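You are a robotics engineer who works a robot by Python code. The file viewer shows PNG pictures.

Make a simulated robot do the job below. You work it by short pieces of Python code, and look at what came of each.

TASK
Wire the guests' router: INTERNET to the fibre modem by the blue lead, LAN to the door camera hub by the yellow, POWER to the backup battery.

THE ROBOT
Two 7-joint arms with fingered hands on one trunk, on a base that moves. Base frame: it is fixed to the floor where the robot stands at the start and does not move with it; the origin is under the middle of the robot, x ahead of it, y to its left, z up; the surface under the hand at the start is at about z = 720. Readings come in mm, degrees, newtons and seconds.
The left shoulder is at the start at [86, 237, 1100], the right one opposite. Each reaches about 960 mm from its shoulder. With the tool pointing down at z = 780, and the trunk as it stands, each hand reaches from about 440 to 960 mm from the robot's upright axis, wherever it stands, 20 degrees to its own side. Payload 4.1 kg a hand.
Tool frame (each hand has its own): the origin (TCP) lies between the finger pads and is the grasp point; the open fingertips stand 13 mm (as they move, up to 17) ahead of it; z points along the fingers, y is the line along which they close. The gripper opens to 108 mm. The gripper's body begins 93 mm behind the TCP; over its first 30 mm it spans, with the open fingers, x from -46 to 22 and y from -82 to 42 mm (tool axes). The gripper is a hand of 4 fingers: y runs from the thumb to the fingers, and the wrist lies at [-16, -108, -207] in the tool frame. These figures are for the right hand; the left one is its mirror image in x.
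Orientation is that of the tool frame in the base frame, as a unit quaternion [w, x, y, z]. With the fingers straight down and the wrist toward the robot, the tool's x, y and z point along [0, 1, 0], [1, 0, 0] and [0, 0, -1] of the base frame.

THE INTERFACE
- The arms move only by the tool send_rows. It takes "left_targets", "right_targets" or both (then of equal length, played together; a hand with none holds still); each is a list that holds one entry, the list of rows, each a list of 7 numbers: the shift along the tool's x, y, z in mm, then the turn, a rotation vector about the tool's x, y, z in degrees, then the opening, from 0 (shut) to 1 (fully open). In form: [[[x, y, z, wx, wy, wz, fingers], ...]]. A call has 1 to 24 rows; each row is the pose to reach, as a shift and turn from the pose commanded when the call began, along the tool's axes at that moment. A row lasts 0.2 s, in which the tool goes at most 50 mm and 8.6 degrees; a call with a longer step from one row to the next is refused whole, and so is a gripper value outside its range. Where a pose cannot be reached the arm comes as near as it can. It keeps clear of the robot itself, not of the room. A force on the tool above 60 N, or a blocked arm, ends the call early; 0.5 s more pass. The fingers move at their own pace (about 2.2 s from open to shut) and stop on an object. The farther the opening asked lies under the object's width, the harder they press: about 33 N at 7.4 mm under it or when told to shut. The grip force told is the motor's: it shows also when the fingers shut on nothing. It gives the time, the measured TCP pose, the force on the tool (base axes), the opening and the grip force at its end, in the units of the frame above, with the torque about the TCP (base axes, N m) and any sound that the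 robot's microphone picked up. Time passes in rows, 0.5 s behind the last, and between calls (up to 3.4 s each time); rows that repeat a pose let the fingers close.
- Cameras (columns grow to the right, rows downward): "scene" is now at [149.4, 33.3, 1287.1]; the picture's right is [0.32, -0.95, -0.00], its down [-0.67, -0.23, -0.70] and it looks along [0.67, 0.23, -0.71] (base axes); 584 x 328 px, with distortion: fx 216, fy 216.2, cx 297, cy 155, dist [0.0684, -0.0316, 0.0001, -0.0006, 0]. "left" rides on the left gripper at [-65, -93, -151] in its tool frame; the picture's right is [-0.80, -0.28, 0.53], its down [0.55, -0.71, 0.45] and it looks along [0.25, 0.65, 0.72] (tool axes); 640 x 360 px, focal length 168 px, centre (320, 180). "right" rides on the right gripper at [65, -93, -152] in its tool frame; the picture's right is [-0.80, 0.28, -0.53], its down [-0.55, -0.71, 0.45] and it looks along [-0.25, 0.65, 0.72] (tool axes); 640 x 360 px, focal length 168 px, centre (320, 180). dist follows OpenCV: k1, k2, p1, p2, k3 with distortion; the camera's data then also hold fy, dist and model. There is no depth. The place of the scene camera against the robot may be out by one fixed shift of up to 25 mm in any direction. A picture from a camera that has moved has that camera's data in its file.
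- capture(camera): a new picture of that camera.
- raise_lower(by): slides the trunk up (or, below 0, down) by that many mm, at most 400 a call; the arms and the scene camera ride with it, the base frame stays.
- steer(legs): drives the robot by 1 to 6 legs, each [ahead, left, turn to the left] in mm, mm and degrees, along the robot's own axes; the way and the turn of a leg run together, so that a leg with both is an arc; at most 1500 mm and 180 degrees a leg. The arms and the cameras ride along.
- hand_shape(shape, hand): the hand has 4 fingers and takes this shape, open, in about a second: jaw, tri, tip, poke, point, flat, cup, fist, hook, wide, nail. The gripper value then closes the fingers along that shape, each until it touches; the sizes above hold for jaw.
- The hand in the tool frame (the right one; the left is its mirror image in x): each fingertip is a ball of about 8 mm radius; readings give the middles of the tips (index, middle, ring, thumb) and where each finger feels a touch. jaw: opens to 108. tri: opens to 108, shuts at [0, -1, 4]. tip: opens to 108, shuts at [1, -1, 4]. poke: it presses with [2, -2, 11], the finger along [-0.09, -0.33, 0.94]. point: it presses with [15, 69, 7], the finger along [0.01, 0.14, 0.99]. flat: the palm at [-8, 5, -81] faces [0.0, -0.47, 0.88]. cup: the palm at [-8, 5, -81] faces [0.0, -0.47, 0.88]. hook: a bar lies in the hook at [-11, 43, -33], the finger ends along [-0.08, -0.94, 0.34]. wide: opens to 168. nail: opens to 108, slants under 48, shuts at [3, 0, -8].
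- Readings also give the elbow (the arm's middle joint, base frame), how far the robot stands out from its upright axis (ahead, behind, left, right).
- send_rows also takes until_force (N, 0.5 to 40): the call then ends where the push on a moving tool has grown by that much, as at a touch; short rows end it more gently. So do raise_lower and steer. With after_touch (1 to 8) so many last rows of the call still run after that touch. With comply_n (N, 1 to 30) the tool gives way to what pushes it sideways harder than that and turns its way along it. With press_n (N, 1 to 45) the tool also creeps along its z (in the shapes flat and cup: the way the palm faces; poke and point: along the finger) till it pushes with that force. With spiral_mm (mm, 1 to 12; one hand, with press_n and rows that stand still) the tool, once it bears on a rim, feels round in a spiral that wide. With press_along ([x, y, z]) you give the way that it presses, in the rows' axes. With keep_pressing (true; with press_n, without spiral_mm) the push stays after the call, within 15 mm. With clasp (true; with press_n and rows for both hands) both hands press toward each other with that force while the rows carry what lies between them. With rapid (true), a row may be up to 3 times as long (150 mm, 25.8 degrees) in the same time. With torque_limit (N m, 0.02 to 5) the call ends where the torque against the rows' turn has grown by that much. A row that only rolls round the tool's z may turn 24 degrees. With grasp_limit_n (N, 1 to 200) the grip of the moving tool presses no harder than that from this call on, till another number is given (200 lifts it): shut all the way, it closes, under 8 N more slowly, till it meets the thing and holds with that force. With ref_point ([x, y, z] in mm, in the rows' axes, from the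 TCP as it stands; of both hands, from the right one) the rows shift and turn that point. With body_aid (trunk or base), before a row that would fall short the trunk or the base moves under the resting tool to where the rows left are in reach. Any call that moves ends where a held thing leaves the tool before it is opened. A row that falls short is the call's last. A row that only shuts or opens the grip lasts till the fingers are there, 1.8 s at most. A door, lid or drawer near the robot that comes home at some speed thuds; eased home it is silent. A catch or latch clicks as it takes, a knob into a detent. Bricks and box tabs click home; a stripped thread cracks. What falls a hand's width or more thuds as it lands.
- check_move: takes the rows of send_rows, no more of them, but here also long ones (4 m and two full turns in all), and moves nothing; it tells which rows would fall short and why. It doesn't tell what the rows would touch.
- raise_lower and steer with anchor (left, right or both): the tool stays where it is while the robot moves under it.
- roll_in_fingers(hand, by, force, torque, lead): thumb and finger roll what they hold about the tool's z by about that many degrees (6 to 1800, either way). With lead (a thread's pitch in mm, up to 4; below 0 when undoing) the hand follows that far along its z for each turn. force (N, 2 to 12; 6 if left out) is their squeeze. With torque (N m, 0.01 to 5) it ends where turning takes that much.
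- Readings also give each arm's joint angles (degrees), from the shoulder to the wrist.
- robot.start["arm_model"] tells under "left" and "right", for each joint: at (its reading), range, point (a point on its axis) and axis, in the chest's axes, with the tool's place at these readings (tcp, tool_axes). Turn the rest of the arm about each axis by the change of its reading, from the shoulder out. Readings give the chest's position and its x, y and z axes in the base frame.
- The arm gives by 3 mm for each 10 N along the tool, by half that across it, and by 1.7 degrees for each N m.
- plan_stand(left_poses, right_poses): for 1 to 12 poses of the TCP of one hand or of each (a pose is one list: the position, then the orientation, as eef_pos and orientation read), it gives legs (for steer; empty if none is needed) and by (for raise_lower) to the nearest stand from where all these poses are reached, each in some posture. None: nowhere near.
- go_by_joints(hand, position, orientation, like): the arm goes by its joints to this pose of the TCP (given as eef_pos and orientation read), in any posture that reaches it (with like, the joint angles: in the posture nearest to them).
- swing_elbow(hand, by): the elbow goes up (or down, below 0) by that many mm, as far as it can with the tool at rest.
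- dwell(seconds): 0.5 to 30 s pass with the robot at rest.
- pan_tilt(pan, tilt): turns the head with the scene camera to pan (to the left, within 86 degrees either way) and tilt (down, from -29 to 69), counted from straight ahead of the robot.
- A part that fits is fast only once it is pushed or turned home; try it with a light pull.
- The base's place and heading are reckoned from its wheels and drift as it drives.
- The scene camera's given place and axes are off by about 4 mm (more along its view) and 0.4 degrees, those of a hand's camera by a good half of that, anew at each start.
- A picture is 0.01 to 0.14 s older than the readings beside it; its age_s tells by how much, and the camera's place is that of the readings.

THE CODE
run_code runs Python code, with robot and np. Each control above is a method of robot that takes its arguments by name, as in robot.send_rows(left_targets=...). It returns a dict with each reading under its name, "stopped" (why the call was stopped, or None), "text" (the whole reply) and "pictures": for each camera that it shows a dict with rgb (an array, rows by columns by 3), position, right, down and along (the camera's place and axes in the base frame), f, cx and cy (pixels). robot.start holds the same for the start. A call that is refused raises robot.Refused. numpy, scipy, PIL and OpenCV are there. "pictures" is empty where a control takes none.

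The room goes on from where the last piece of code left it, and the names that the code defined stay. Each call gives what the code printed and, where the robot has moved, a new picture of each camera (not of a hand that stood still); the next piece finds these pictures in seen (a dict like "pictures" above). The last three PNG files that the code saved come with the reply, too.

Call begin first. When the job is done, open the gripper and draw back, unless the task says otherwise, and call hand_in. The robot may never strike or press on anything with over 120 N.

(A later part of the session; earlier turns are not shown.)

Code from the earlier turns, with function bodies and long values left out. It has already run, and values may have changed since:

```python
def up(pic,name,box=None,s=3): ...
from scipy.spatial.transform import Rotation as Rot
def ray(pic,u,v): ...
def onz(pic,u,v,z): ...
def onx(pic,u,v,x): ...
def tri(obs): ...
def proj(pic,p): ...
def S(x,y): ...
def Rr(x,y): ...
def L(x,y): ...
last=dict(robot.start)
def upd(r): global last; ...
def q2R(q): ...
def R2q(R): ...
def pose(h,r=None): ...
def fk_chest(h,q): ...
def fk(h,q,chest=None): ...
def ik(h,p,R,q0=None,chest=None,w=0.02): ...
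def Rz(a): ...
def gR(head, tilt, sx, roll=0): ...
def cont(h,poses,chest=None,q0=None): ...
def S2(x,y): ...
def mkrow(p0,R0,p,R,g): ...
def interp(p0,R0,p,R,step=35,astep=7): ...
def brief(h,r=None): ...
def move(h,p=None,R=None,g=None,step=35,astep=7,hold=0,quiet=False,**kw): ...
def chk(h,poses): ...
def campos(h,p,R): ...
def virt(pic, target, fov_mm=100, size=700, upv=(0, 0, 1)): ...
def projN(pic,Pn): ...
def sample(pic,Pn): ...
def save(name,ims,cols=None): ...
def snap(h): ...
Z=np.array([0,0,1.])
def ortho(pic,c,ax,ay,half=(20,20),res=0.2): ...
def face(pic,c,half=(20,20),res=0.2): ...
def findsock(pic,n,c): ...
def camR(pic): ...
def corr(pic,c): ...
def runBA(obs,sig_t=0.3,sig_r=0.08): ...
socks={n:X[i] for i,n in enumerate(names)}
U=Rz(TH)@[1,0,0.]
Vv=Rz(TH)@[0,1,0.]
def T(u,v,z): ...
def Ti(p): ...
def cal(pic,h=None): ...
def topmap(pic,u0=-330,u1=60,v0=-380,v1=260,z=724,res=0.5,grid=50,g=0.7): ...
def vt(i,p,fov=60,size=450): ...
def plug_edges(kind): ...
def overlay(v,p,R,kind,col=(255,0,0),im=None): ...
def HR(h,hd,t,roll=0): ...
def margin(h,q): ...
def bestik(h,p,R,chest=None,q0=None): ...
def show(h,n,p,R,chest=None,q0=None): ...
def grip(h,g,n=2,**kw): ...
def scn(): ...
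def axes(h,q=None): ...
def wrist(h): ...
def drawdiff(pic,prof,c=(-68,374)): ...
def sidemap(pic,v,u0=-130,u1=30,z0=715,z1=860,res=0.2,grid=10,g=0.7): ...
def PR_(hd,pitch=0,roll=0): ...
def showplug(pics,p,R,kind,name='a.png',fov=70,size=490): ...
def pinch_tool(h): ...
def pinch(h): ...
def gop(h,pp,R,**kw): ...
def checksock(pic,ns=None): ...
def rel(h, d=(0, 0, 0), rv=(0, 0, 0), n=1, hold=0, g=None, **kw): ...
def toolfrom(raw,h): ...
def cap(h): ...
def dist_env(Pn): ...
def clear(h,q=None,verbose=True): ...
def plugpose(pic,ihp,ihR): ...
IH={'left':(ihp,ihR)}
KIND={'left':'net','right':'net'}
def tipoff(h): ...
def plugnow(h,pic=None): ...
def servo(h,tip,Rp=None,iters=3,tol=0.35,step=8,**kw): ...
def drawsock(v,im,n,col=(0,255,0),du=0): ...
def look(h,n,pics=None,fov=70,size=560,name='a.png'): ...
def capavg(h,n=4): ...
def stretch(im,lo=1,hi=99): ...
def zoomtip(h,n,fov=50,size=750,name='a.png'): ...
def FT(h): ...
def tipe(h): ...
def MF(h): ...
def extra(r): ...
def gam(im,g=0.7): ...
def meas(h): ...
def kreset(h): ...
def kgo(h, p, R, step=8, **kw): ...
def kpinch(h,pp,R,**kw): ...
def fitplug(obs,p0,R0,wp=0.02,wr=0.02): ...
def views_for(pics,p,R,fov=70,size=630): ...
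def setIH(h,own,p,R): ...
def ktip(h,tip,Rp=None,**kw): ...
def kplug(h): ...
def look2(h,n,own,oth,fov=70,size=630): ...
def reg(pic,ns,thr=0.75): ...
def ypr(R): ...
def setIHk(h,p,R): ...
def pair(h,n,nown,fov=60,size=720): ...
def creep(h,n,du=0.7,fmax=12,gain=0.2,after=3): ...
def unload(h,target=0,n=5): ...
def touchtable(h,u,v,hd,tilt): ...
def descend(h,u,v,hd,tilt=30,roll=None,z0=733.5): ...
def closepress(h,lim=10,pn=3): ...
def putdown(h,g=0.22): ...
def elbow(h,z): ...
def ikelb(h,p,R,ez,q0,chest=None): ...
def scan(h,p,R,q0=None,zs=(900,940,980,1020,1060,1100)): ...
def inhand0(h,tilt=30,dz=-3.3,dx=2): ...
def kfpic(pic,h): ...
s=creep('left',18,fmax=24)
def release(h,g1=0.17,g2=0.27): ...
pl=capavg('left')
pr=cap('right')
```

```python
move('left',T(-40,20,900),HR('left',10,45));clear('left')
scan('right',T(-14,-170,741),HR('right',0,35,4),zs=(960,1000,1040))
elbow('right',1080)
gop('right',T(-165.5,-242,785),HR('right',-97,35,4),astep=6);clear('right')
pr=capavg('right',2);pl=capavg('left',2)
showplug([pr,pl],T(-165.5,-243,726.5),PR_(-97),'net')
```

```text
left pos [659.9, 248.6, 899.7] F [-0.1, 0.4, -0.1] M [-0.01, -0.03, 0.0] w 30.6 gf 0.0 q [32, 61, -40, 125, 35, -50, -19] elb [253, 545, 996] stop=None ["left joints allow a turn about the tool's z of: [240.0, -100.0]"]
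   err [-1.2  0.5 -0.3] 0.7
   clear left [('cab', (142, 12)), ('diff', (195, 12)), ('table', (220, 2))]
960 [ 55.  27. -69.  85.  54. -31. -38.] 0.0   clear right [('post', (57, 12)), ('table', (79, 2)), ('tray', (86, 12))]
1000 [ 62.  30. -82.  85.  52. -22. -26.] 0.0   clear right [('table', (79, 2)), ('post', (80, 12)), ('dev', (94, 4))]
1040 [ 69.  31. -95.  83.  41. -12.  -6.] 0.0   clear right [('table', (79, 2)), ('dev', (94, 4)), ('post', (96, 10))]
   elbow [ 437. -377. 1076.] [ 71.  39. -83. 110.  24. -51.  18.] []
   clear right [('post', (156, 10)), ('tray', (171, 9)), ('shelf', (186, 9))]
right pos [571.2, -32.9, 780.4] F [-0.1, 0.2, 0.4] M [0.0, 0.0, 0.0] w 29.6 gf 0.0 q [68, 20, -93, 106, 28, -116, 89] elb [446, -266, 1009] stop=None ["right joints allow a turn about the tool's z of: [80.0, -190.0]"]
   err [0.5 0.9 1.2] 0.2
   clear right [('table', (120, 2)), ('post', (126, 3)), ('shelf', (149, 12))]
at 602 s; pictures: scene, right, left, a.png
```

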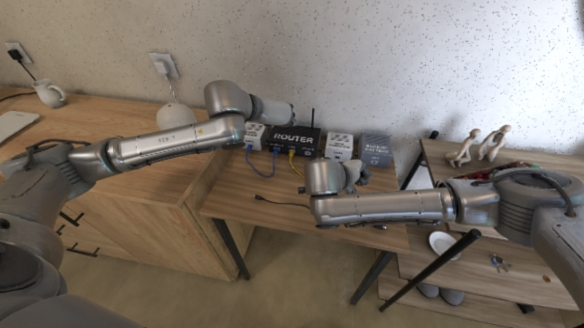

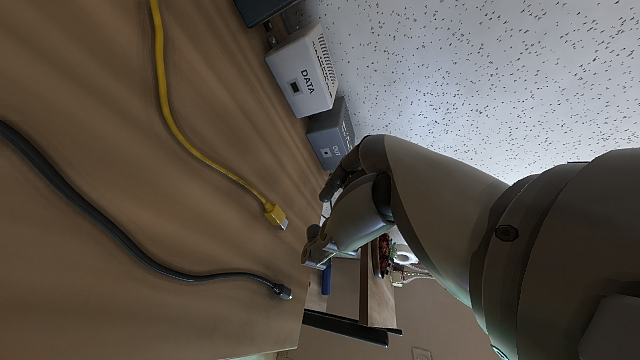

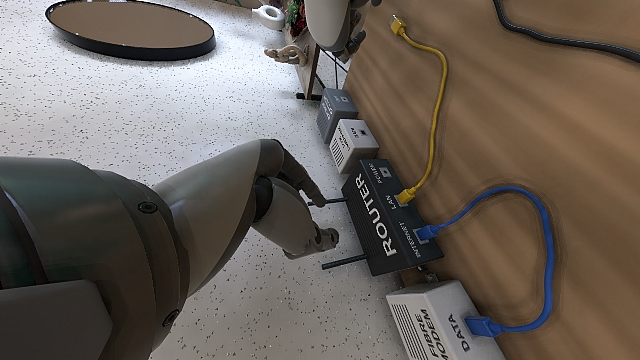

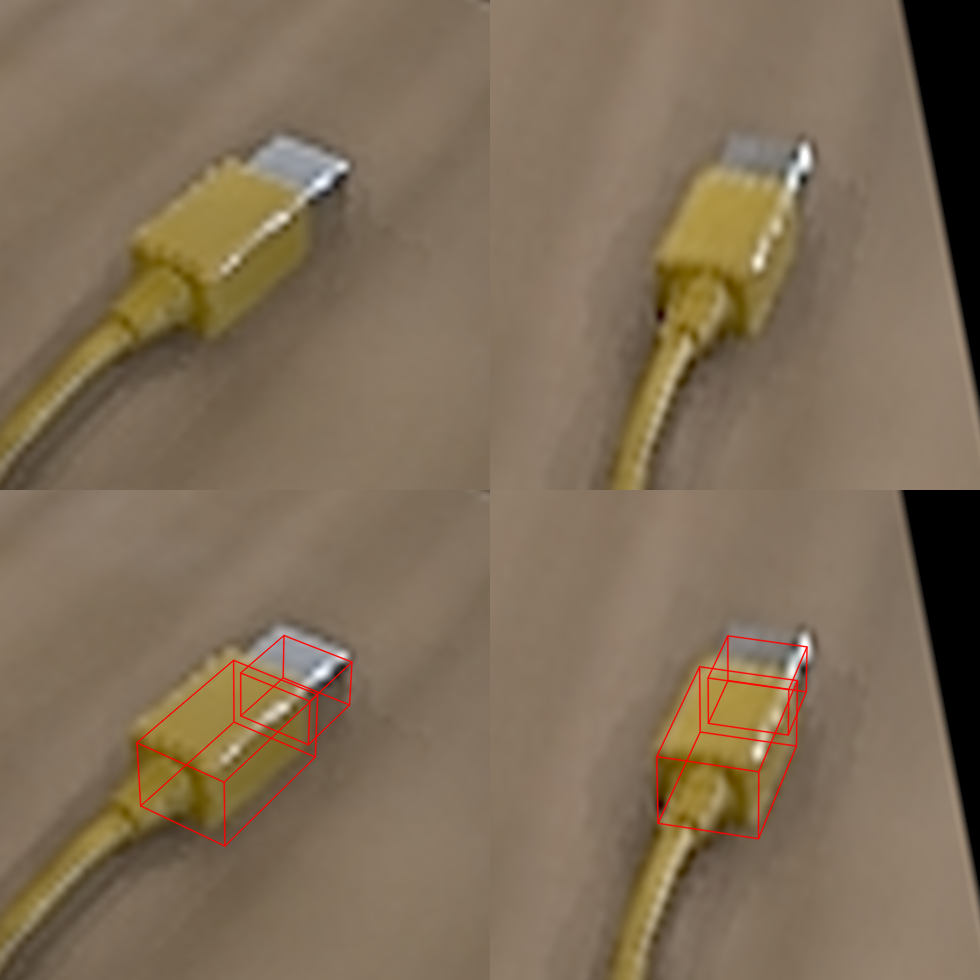

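```python
elbow('right',1090)
gop('right',T(-164.2,-242,756),HR('right',-98,35,4),step=15)
descend('right',-164.2,-242,-98,35);clear('right')
pr0=capavg('right',2)
closepress('right',10)
rel('right',14*Z,n=3,hold=1,grasp_limit_n=28);brief('right')
prA=capavg('right',2)
IH['right']=inhand0('right',35,dz=-3.5,dx=2.5)
t=[]
for x in(pr0,prA):
    p,R=plugpose(x,*IH['right']);v=virt(x,p,60,500,R[:,2]);t.append(overlay(v,p,R,'net'))
save('a.png',t)
```

```text
elbow [ 468. -247. 1081.] [  80.   20. -104.  108.   40. -108.  101.] []
   clear right [('table', (119, 2)), ('post', (180, 11)), ('tray', (182, 12))]
right pos [572.9, -35.6, 749.4] F [0.3, 0.3, -0.1] M [-0.03, -0.03, -0.01] w 29.6 gf 0.0 q [81, 18, -108, 106, 42, -104, 104] elb [466, -235, 1081] stop=None ["right joints allow a turn about the tool's z of: [80.0, -210.0]"]
   err [ 1.1 -2.  -0.8] 0.2
   meas-target [0.77 0.5  0.05] ang 0.25
   meas-target [0.23 0.79 0.05] ang 0.19
   meas-target [ 0.41  0.52 -0.13] ang 0.19
right pos [571.3, -32.5, 724.2] F [0.3, 0.1, -0.5] M [-0.03, -0.02, 0.0] w 29.8 gf 0.0 q [78, 16, -110, 102, 40, -102, 105] elb [466, -227, 1064] stop=stopped in row 10 (right hand): the force on the tool changed by as much as was asked; the commanded pose now lies on the row's line, as far along as the tool got ["right joints allow a turn about the tool's z of: [80.0, -190.0]", "stopped in row 10 (right hand): the force on the tool changed by as much as was asked; the commanded pose now lies on the row's line, as far along as the tool got"]
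pinch [-164.11 -241.35  730.16]
   clear right [('table', (64, 2)), ('post', (164, 11)), ('tray', (168, 12))]
right pos [570.5, -32.3, 723.5] F [-0.1, -0.1, 2.9] M [0.01, 0.05, 0.01] w 13.2 gf 9.7 q [78, 16, -110, 102, 40, -102, 105] elb [464, -225, 1063] stop=None ['right_touch: [[1.7, 8.2, -9.0], -, -, [2.3, -6.2, -7.3]]', "right joints allow a turn about the tool's z of: [80.0, -190.0]"]
[[1.7, 12.5, -8.2], [-8.4, -2.6, -62.9], [-26.8, -3.8, -70.5], [1.9, -12.3, -10.2]] [-165.23 -239.73  730.  ]
right pos [570.3, -33.6, 736.1] F [0.2, 0.5, -0.2] M [0.03, 0.02, -0.04] w 9.8 gf 12.9 q [79, 17, -110, 103, 41, -104, 105] elb [467, -228, 1069] stop=None ['right_touch: [[2.0, 9.0, -8.1], -, -, [1.0, -6.1, -8.1]]', "right joints allow a turn about the tool's z of: [80.0, -200.0]"]
at 613 s; pictures: scene, right, a.png
```

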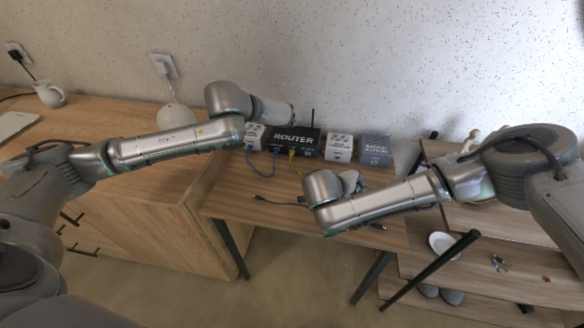

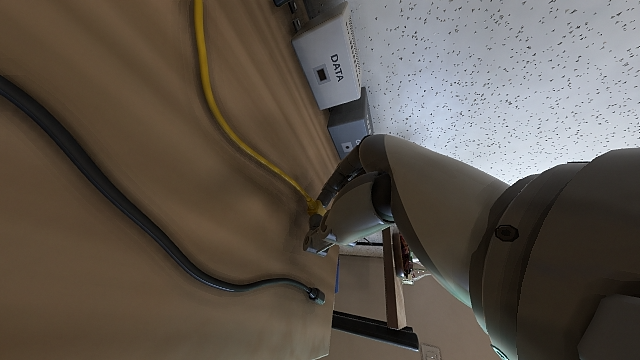

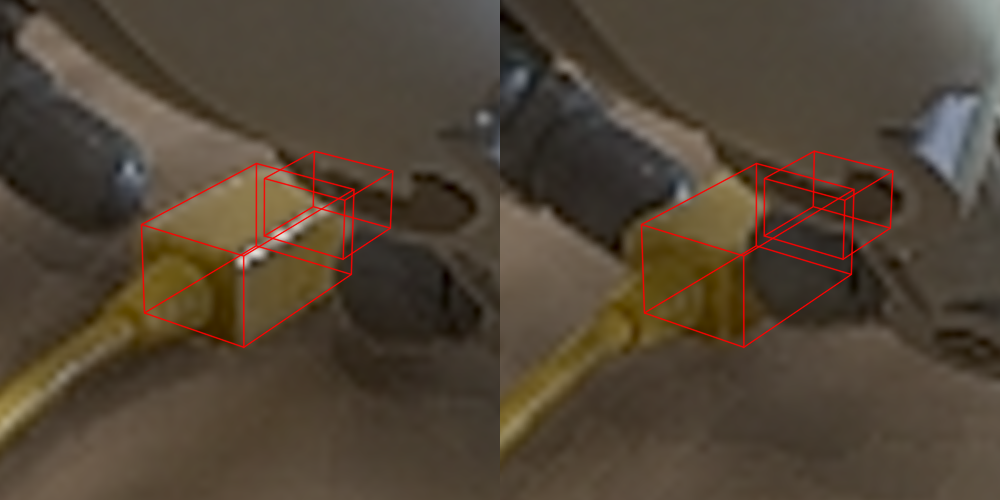

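```python
gop('right',T(-135,-215,755),HR('right',-70,35,4),step=8,astep=4,until_force=5);clear('right')
elbow('right',1030)
gop('right',T(-100,-190,760),HR('right',-40,35,4),step=8,astep=4,until_force=5);clear('right')
```

```text
right pos [600.9, -1.1, 748.8] F [-0.7, 0.7, 0.0] M [-0.03, -0.03, 0.02] w 10.2 gf 13.0 q [84, 21, -117, 107, 24, -85, 92] elb [473, -244, 1109] stop=None ['right_touch: [[2.5, 8.0, -8.2], -, -, [1.4, -6.1, -8.1]]', "right joints allow a turn about the tool's z of: [90.0, -70.0]"]
   err [ 0.8  1.1 -0.4] 0.4
   clear right [('table', (88, 2)), ('post', (168, 10)), ('tray', (178, 12))]
   elbow [ 455. -284. 1035.] [  72.   23. -104.  106.   17.  -91.   78.] []
   clear right [('table', (89, 2)), ('post', (117, 11)), ('tray', (139, 12))]
right pos [633.4, 27.2, 755.1] F [0.5, 0.3, 0.4] M [0.05, 0.02, -0.01] w 10.9 gf 13.0 q [75, 31, -108, 104, 4, -60, 65] elb [454, -323, 1072] stop=None ['right_touch: [[2.9, 8.0, -7.8], -, -, [1.5, -5.7, -7.2]]', "right joints allow a turn about the tool's z of: [120.0, -60.0]"]
   err [-0.3 -2.1  0.9] 0.2
   clear right [('table', (94, 2)), ('post', (108, 10)), ('shelf', (128, 9))]
at 619 s; pictures: scene, right
```

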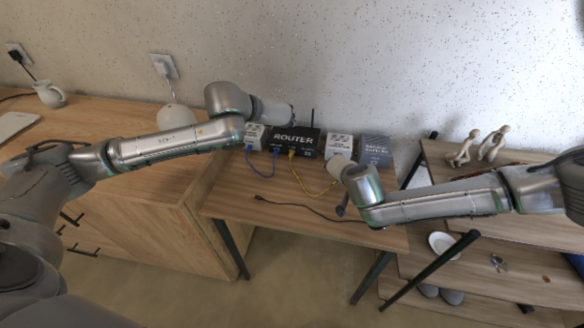

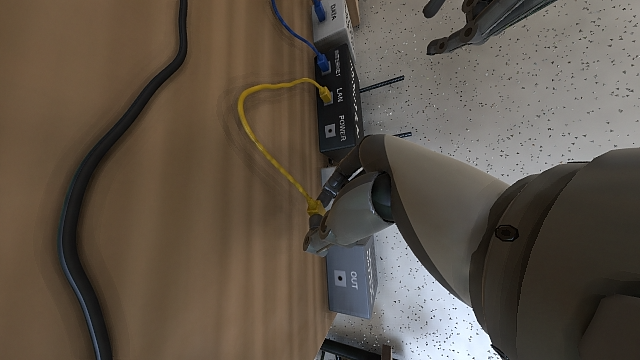

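```python
elbow('right',1000)
gop('right',T(-80,-180,760),HR('right',-20,35,4),step=8,astep=4,until_force=5);clear('right')
if last['right_elbow'][2]>1010: elbow('right',985)
gop('right',T(-62,-172,755),HR('right',0,35,4),step=8,astep=4,until_force=5);clear('right')
if last['right_elbow'][2]>1005: elbow('right',990)
scan('left',T(30,-70,845),HR('left',-8,60),zs=(950,990,1030))
move('left',T(-5,-30,875),HR('left',0,55),step=20);clear('left')
```

```text
elbow [ 429. -343. 1009.] [ 64.  31. -94. 104.   4. -62.  50.] []
   clear right [('post', (78, 11)), ('table', (94, 2)), ('shelf', (107, 10))]
right pos [651.1, 42.8, 754.2] F [-0.9, -0.1, -0.3] M [0.01, -0.01, 0.0] w 10.1 gf 12.3 q [66, 34, -97, 100, 5, -38, 39] elb [431, -360, 1036] stop=None ['right_touch: [[1.7, 9.8, -7.5], -, -, [0.5, -6.7, -8.0]]', "right joints allow a turn about the tool's z of: [130.0, -60.0]"]
   err [-1.8 -0.9  0. ] 0.1
   clear right [('post', (77, 10)), ('table', (93, 2)), ('shelf', (99, 9))]
   elbow [ 412. -368.  990.] [ 59.  33. -86. 100.  10. -41.  25.] []
   clear right [('post', (69, 10)), ('table', (95, 2)), ('shelf', (96, 9))]
right pos [671.1, 57.5, 747.9] F [0.4, -0.3, 0.7] M [0.0, 0.0, 0.03] w 10.4 gf 12.5 q [69, 35, -97, 92, 22, -16, 12] elb [437, -363, 1048] stop=None ['right_touch: [[2.2, 9.5, -7.8], -, -, [0.8, -5.6, -8.4]]', "right joints allow a turn about the tool's z of: [90.0, -180.0]"]
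   err [ 1.4  1.5 -1.3] 0.6
   clear right [('post', (84, 9)), ('table', (89, 2)), ('tray', (94, 8))]
   elbow [ 412. -367.  990.] [ 58.  33. -80.  95.  40. -27. -16.] []
   clear right [('post', (75, 12)), ('table', (91, 2)), ('shelf', (107, 9))]
950 [ 36.  48. -49. 104.  37. -26. -47.] 0.0   clear left [('cab', (82, 12)), ('dev', (121, 2)), ('table', (122, 2))]
990 [ 43.  53. -61. 102.  24. -19. -28.] 0.0   clear left [('cab', (98, 11)), ('dev', (121, 2)), ('table', (122, 2))]
1030 [ 50.  57. -74.  97.  -1. -11.   3.] 0.0   clear left [('cab', (105, 10)), ('dev', (121, 2)), ('table', (122, 2))]
left pos [703.3, 203.5, 875.1] F [0.3, 1.1, 0.8] M [0.01, 0.03, 0.01] w 30.6 gf 0.0 q [34, 55, -46, 116, 30, -37, -31] elb [277, 518, 967] stop=None ['right_touch: [[1.8, 9.7, -7.4], -, -, [0.8, -6.6, -7.9]]', "left joints allow a turn about the tool's z of: [240.0, -70.0]"]
   err [1.1 0.5 0.1] 0.3
   clear left [('cab', (105, 11)), ('table', (170, 2)), ('diff', (175, 12))]
at 627 s; pictures: scene, right, left
```

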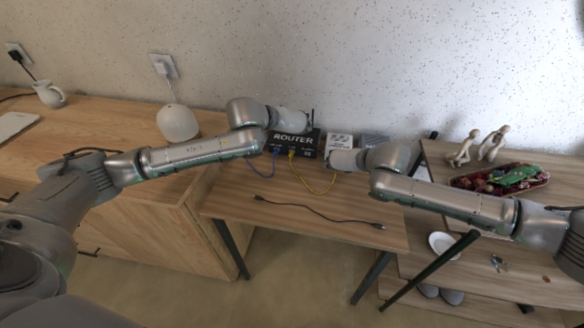

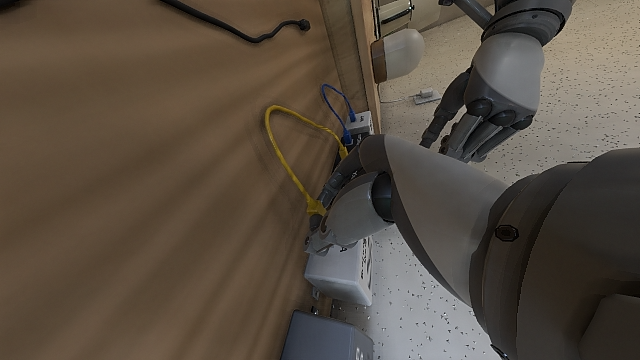

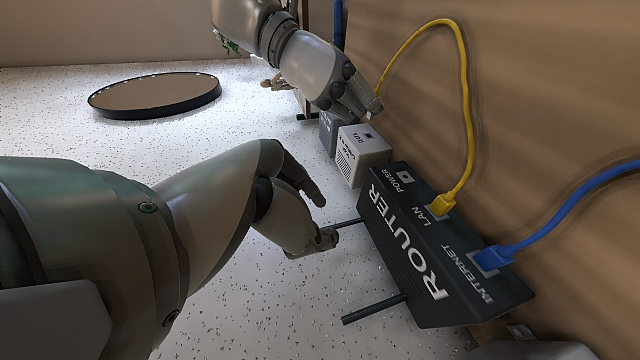

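```python
move('left',T(25,-85,840),HR('left',-4,60),step=20);clear('left')
kreset('right')
for du in(-28,-19,-11): ktip('right',socks['hub']+du*U,until_force=4)
brief('right');clear('right')
def pair(h,n,nown,fov=64,size=720):
    o='right' if h=='left' else 'left'
    oth=reg(capavg(o),[n] if not isinstance(n,list) else n);own=kfpic(capavg(h),h)
    if nown: own=reg(own,nown)
    p,R=kplug(h);vs=[virt(x,p+R@[6,0,0],fov,size) for x in(own,oth)]
    t=[stretch(v['rgb']) for v in vs];nn=n if not isinstance(n,list) else n[0]
    save('a.png',t);save('b.png',[drawsock(v,overlay(v,p,R,KIND[h],im=x.copy()),nn) for v,x in zip(vs,t)])
    return own,oth,vs[0],vs[1],p,R
pr,pl,vo,vl,p,R=pair('right',['hub','pow'],[])
```

```text
left pos [739.7, 151.7, 839.7] F [0.2, -0.3, 0.0] M [-0.01, 0.02, -0.03] w 30.6 gf 0.1 q [35, 45, -49, 105, 24, -30, -36] elb [298, 474, 929] stop=None ['right_touch: [[2.1, 8.9, -7.7], -, -, [0.9, -6.3, -8.2]]', "left joints allow a turn about the tool's z of: [240.0, -70.0]"]
   err [ 0.7 -0.6 -0.3] 0.3
   clear left [('cab', (71, 13)), ('table', (120, 2)), ('dev', (134, 2))]
   meas-target [0.21 0.11 0.72] ang 0.46
   meas-target [-1.07 -0.35  0.1 ] ang 0.41
   meas-target [ 0.5  -0.77 -1.26] ang 0.23
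right pos [694.9, 60.3, 741.0] F [0.3, 0.0, -0.9] M [0.0, 0.02, -0.01] w 11.1 gf 12.4 q [60, 32, -82, 90, 44, -23, -19] elb [420, -350, 997] stop=None ['right_touch: [[2.0, 7.5, -7.9], -, -, [1.3, -6.0, -7.3]]', "right joints allow a turn about the tool's z of: [70.0, -20.0]"]
   clear right [('post', (77, 12)), ('table', (82, 2)), ('tray', (100, 12))]
   reg hub 0.95 -0.8 0.2
   reg pow 0.97 -0.2 0.6
   shift [ 0.3   0.13 -0.65]
at 632 s; pictures: scene, right, left, a.png, b.png
```

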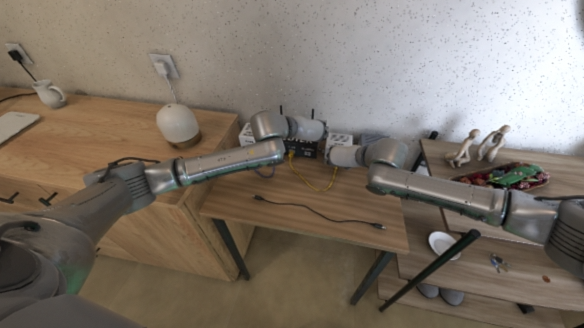

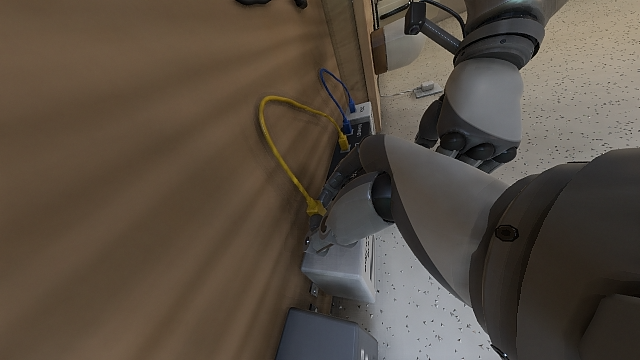

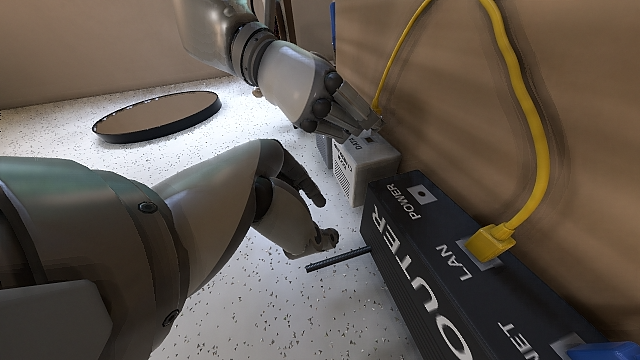

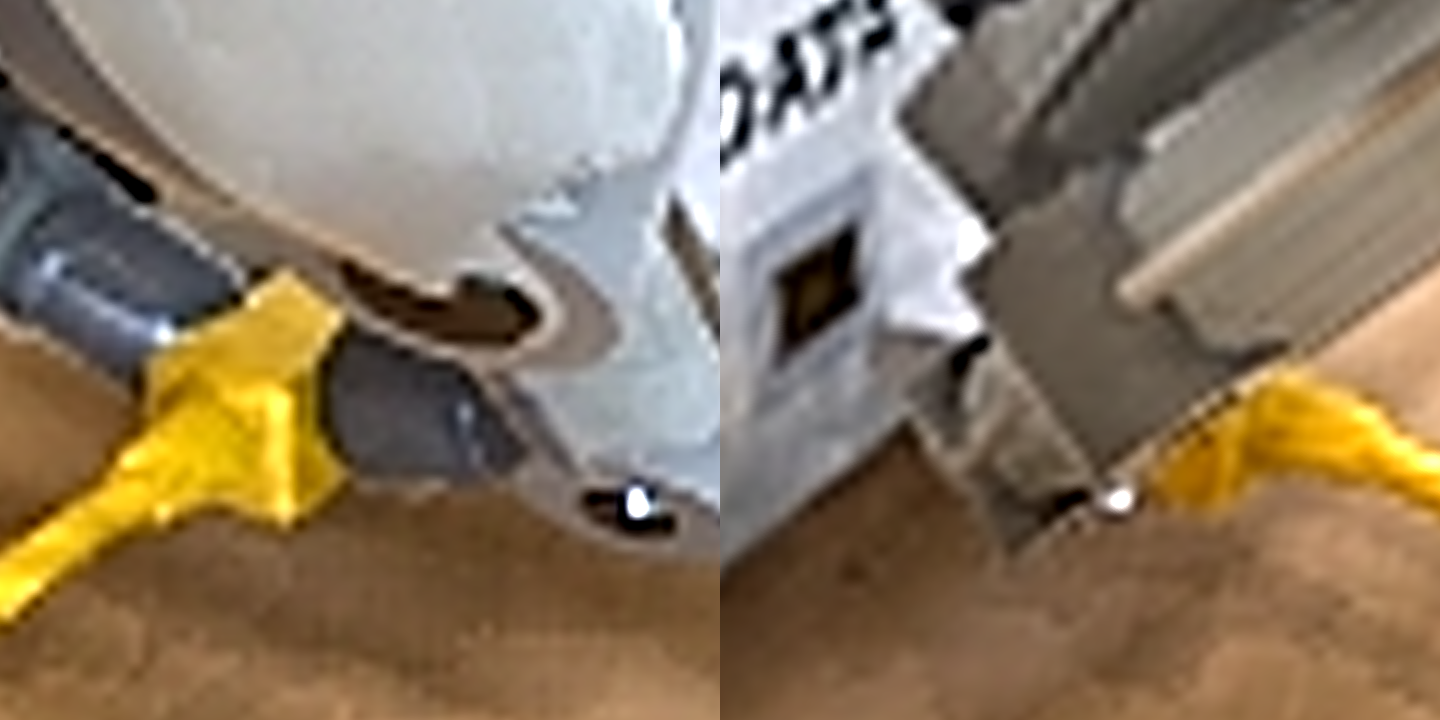

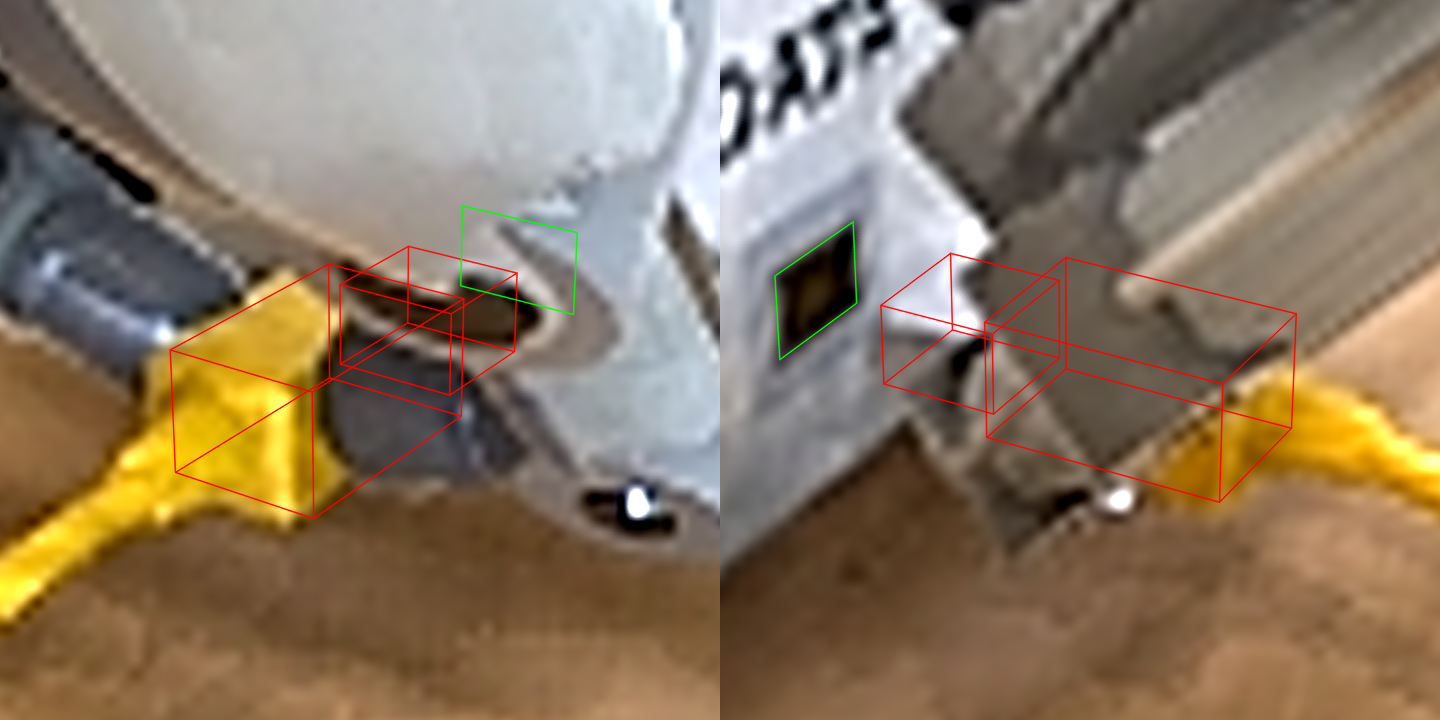

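```python
ob=[(vl,(22.7,5.7,3.8),(165,326)),(vl,(14,5.7,3.8),(250,340)),(vl,(-11.2,6.9,-5.3),(495,508)),(vl,(-22,0,0),(672,448)),
(vo,(11.2,6.9,5.3),(290,268)),(vo,(-11.2,6.9,5.3),(150,355)),(vo,(-11.2,-6.9,5.3),(280,390)),(vo,(-11.2,-6.9,-5.3),(286,522)),(vo,(-22,0,0),(143,490))]
p2,R2=fitplug(ob,p,R,wr=0.05)
print('tip',Ti(p2+R2@tipoff('right')),ypr(R2),'sock',Ti(socks['hub']))
save('a.png',[overlay(v,p2,R2,'net') for v in(vo,vl)])
print(last['right_fingertips'])
```

```text
shift [-1.59  2.24  0.05] rot(roll,pitch down,yaw) [ 1.15 -0.57  3.2 ] res [-0.2 -0.3  0.1  0.3  1.2  0.  -0.8 -0.1  0.2 -0.1 -0.3  0.2  0.5  0.6  0.  -0.8 -0.4 -0.1]
tip [ -12.76 -166.5   743.92] [ 3.22 -0.64  1.09] sock [  -0.26 -169.85  743.93]
[[2.4, 12.9, -7.6], [-8.4, -2.7, -63.8], [-26.8, -3.8, -70.5], [1.8, -11.6, -9.2]]
at 632 s; pictures: a.png
```

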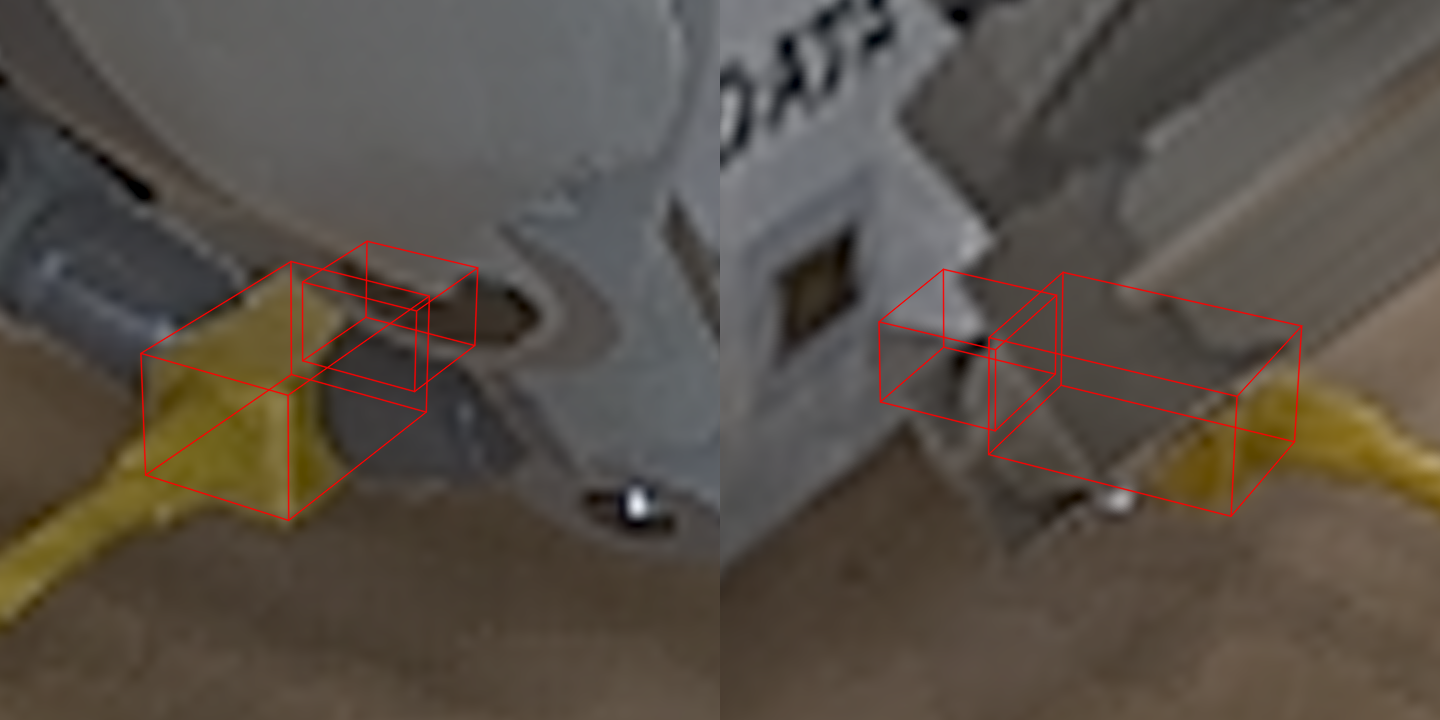

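```python
pm=p+0.8*(p2-p);Rm=Rot.from_matrix([R,R2]).mean(weights=[0.3,0.7]).as_matrix()
setIHk('right',pm,Rm)
ktip('right',socks['hub']-4*U+0.2*Z,until_force=3)
pr,pl,vo,vl,p,R=pair('right',['pow'],[])
rel('right',10*U,n=20,hold=2,until_force=4);brief('right');print(MF('right'),tipe('right'))
creep('right',8,fmax=10)
v=zoomtip('right','hub',name='c.png')
```

```text
meas-target [1.05 0.32 0.11] ang 0.1
   reg pow 0.97 -0.2 0.4
   shift [-0.1   0.25 -0.29]
right pos [709.3, 58.7, 742.4] F [-1.5, -0.2, 0.6] M [0.0, 0.02, 0.0] w 10.9 gf 27.8 q [61, 30, -82, 87, 44, -24, -18] elb [427, -344, 999] stop=stopped in row 18 (right hand): the force on the tool changed by as much as was asked; the commanded pose now lies on the row's line, as far along as the tool got ['right_touch: [[0.7, 8.8, -4.8], -, -, [-0.2, -5.8, -5.6]]', "right joints allow a turn about the tool's z of: [60.0, -20.0]", "stopped in row 18 (right hand): the force on the tool changed by as much as was asked; the commanded pose now lies on the row's line, as far along as the tool got"]
[-1.51 -0.01  0.6 ] [   1.9  -172.41  744.84]
0 lat [0. 0.] F [-2.51 -0.6   0.27] tip [   3.36 -169.67  743.84] gf 28.2 w 10.7 [] 
1 lat [-0.12  0.  ] F [-3.7   0.73 -0.41] tip [   3.31 -169.22  743.54] gf 27.7 w 11.0 [] 
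2 lat [0.15 0.  ] F [-4.24  0.46 -1.21] tip [   3.7  -169.41  743.49] gf 28.2 w 10.6 [] 
3 lat [ 0.   -0.24] F [-5.39  1.22 -0.37] tip [   4.19 -169.44  743.33] gf 28.1 w 10.6 [] 
4 lat [0.24 0.  ] F [-5.53  1.3  -0.58] tip [   4.19 -169.44  743.33] gf 27.8 w 10.6 [] 
5 lat [0.26 0.  ] F [-6.09  0.25 -0.44] tip [   4.94 -169.13  744.49] gf 28.0 w 11.0 [] 
6 lat [0. 0.] F [-8.43 -0.96 -0.84] tip [   5.15 -169.06  744.63] gf 28.4 w 11.1 [] 
7 lat [-0.19 -0.17] F [-9.02 -0.31  0.24] tip [   5.25 -169.03  744.49] gf 27.8 w 11.2 [] 
tip cam [   5.2  -169.95  743.32] tip eef [   5.25 -169.03  744.49]
at 645 s; pictures: scene, right, a.png, b.png, c.png
```

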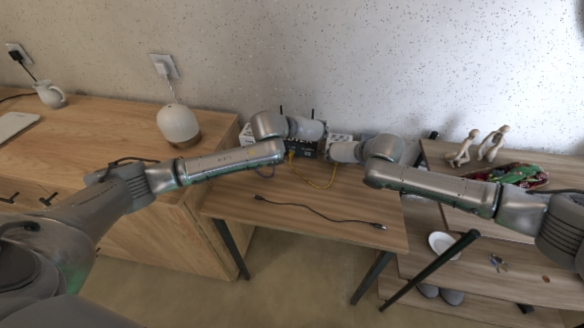

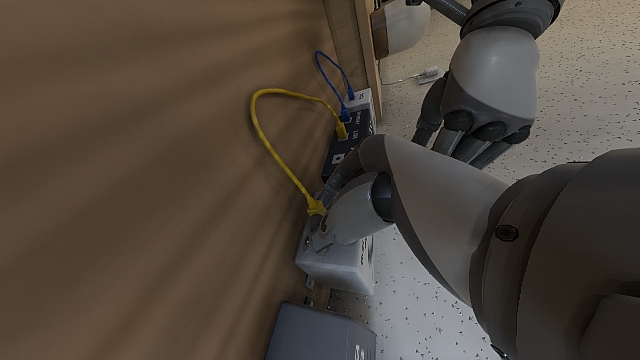

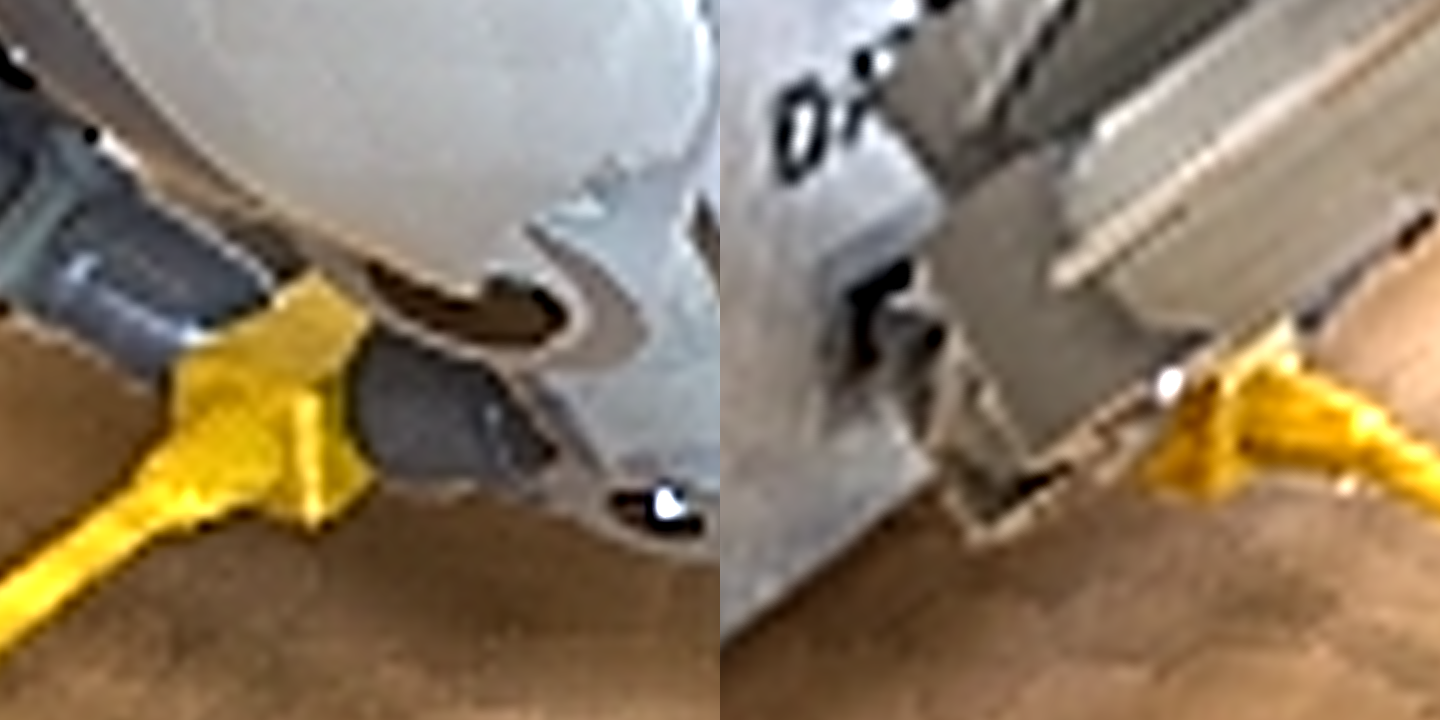

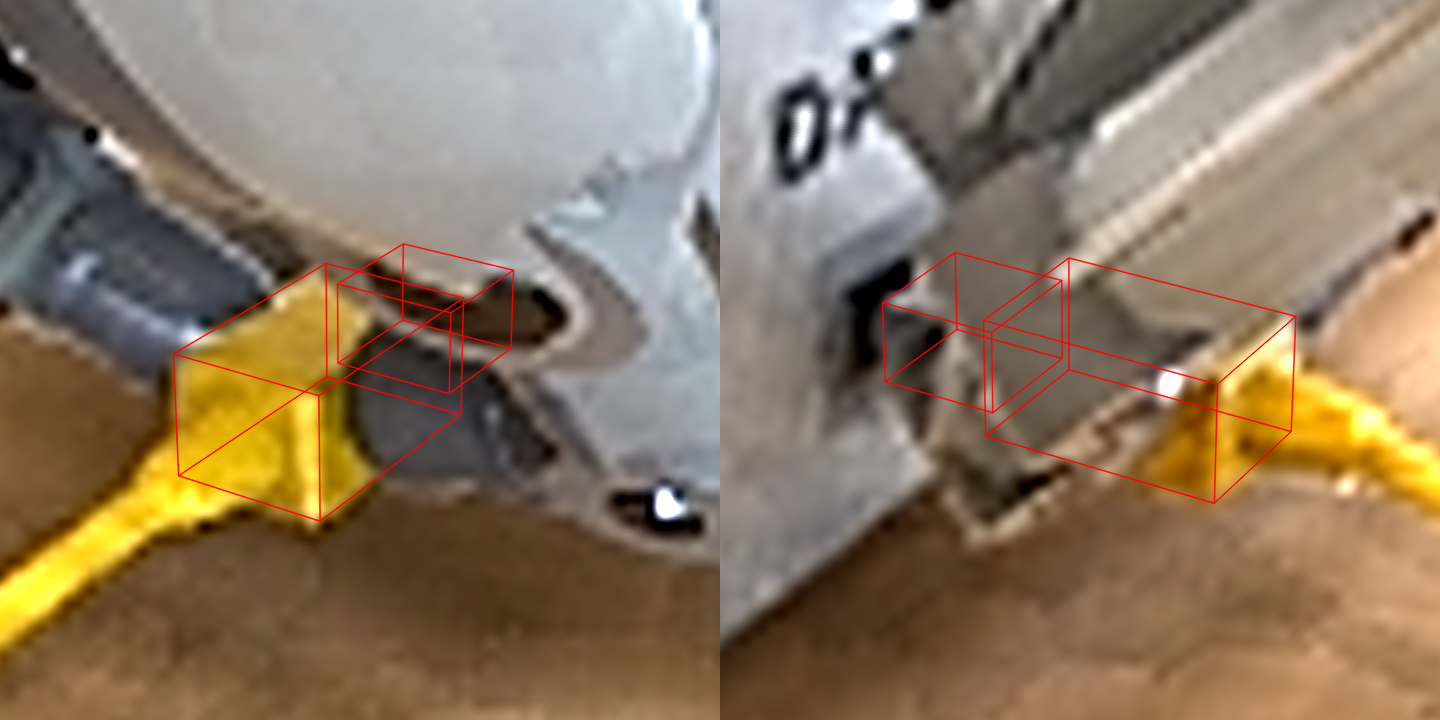

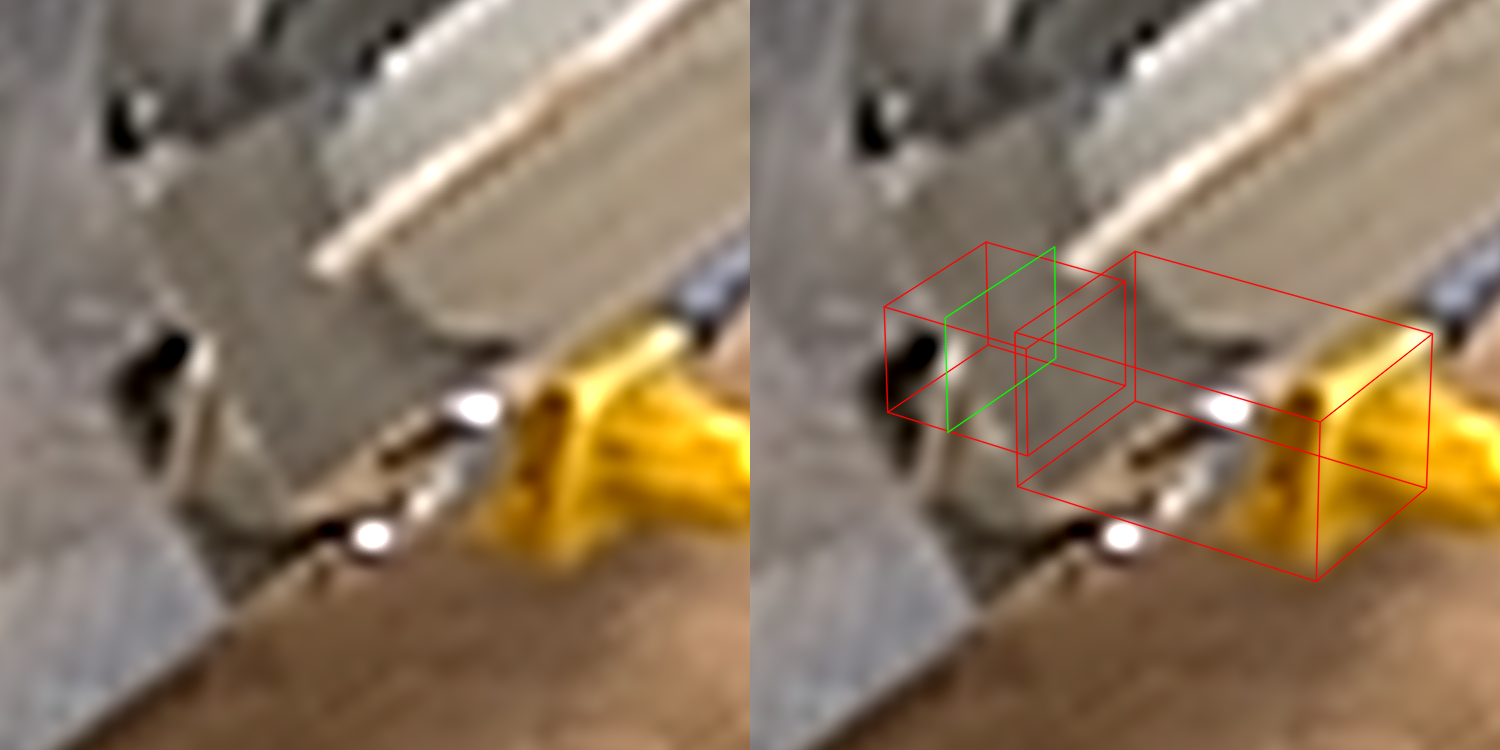

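```python
s=creep('right',22,fmax=24);print(s)
v=zoomtip('right','hub')
```

```text
0 lat [0. 0.] F [-11.19  -1.57  -1.05] tip [   6.12 -168.61  744.49] gf 27.7 w 11.3 [] 
1 lat [-0.31 -0.21] F [-11.55  -0.78   0.92] tip [   6.32 -168.64  744.34] gf 28.0 w 11.3 [] 
2 lat [-0.16  0.18] F [-12.9   -0.07  -0.72] tip [   7.08 -169.04  743.36] gf 28.4 w 11.2 [] 
3 lat [ 0.   -0.14] F [-13.91  -1.07   0.43] tip [   7.48 -168.96  743.29] gf 27.5 w 11.4 [] 
4 lat [-0.21  0.  ] F [-13.93  -1.38   0.42] tip [   7.48 -168.96  743.29] gf 27.5 w 11.4 [] 
5 lat [-0.28  0.  ] F [-15.02  -0.01   0.7 ] tip [   7.76 -169.89  743.73] gf 28.2 w 11.7 [] 
6 lat [0.   0.14] F [-14.63   0.68   0.36] tip [   9.31 -171.1   744.68] gf 28.5 w 11.6 [] other touch
7 lat [0.14 0.  ] F [-15.81   1.16   0.09] tip [   9.5  -171.09  744.72] gf 27.3 w 11.6 [] other touch
8 lat [0.23 0.  ] F [-16.28  -0.8    0.55] tip [   9.61 -171.04  744.72] gf 28.3 w 11.6 [] other touch
9 lat [-0.16  0.  ] F [-17.36  -1.48   0.8 ] tip [   9.17 -168.96  744.27] gf 28.5 w 11.3 [] other touch
10 lat [-0.3   0.16] F [-17.08  -0.55   1.48] tip [  11.29 -168.94  744.3 ] gf 28.1 w 11.3 ['heard: snap'] other touch
11 lat [0.  0.3] F [-18.05   0.09   0.6 ] tip [  11.27 -168.99  744.47] gf 27.6 w 11.2 [] other touch
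12 lat [0. 0.] F [-19.34   0.07  -0.16] tip [  11.37 -169.01  744.47] gf 27.6 w 11.2 [] other touch
13 lat [0. 0.] F [-22.07  -0.78   0.08] tip [  11.57 -169.03  744.68] gf 28.3 w 11.2 [] other touch
10
tip cam [  11.59 -168.82  745.74] tip eef [  11.57 -169.03  744.68]
at 660 s; pictures: scene, right, a.png
```

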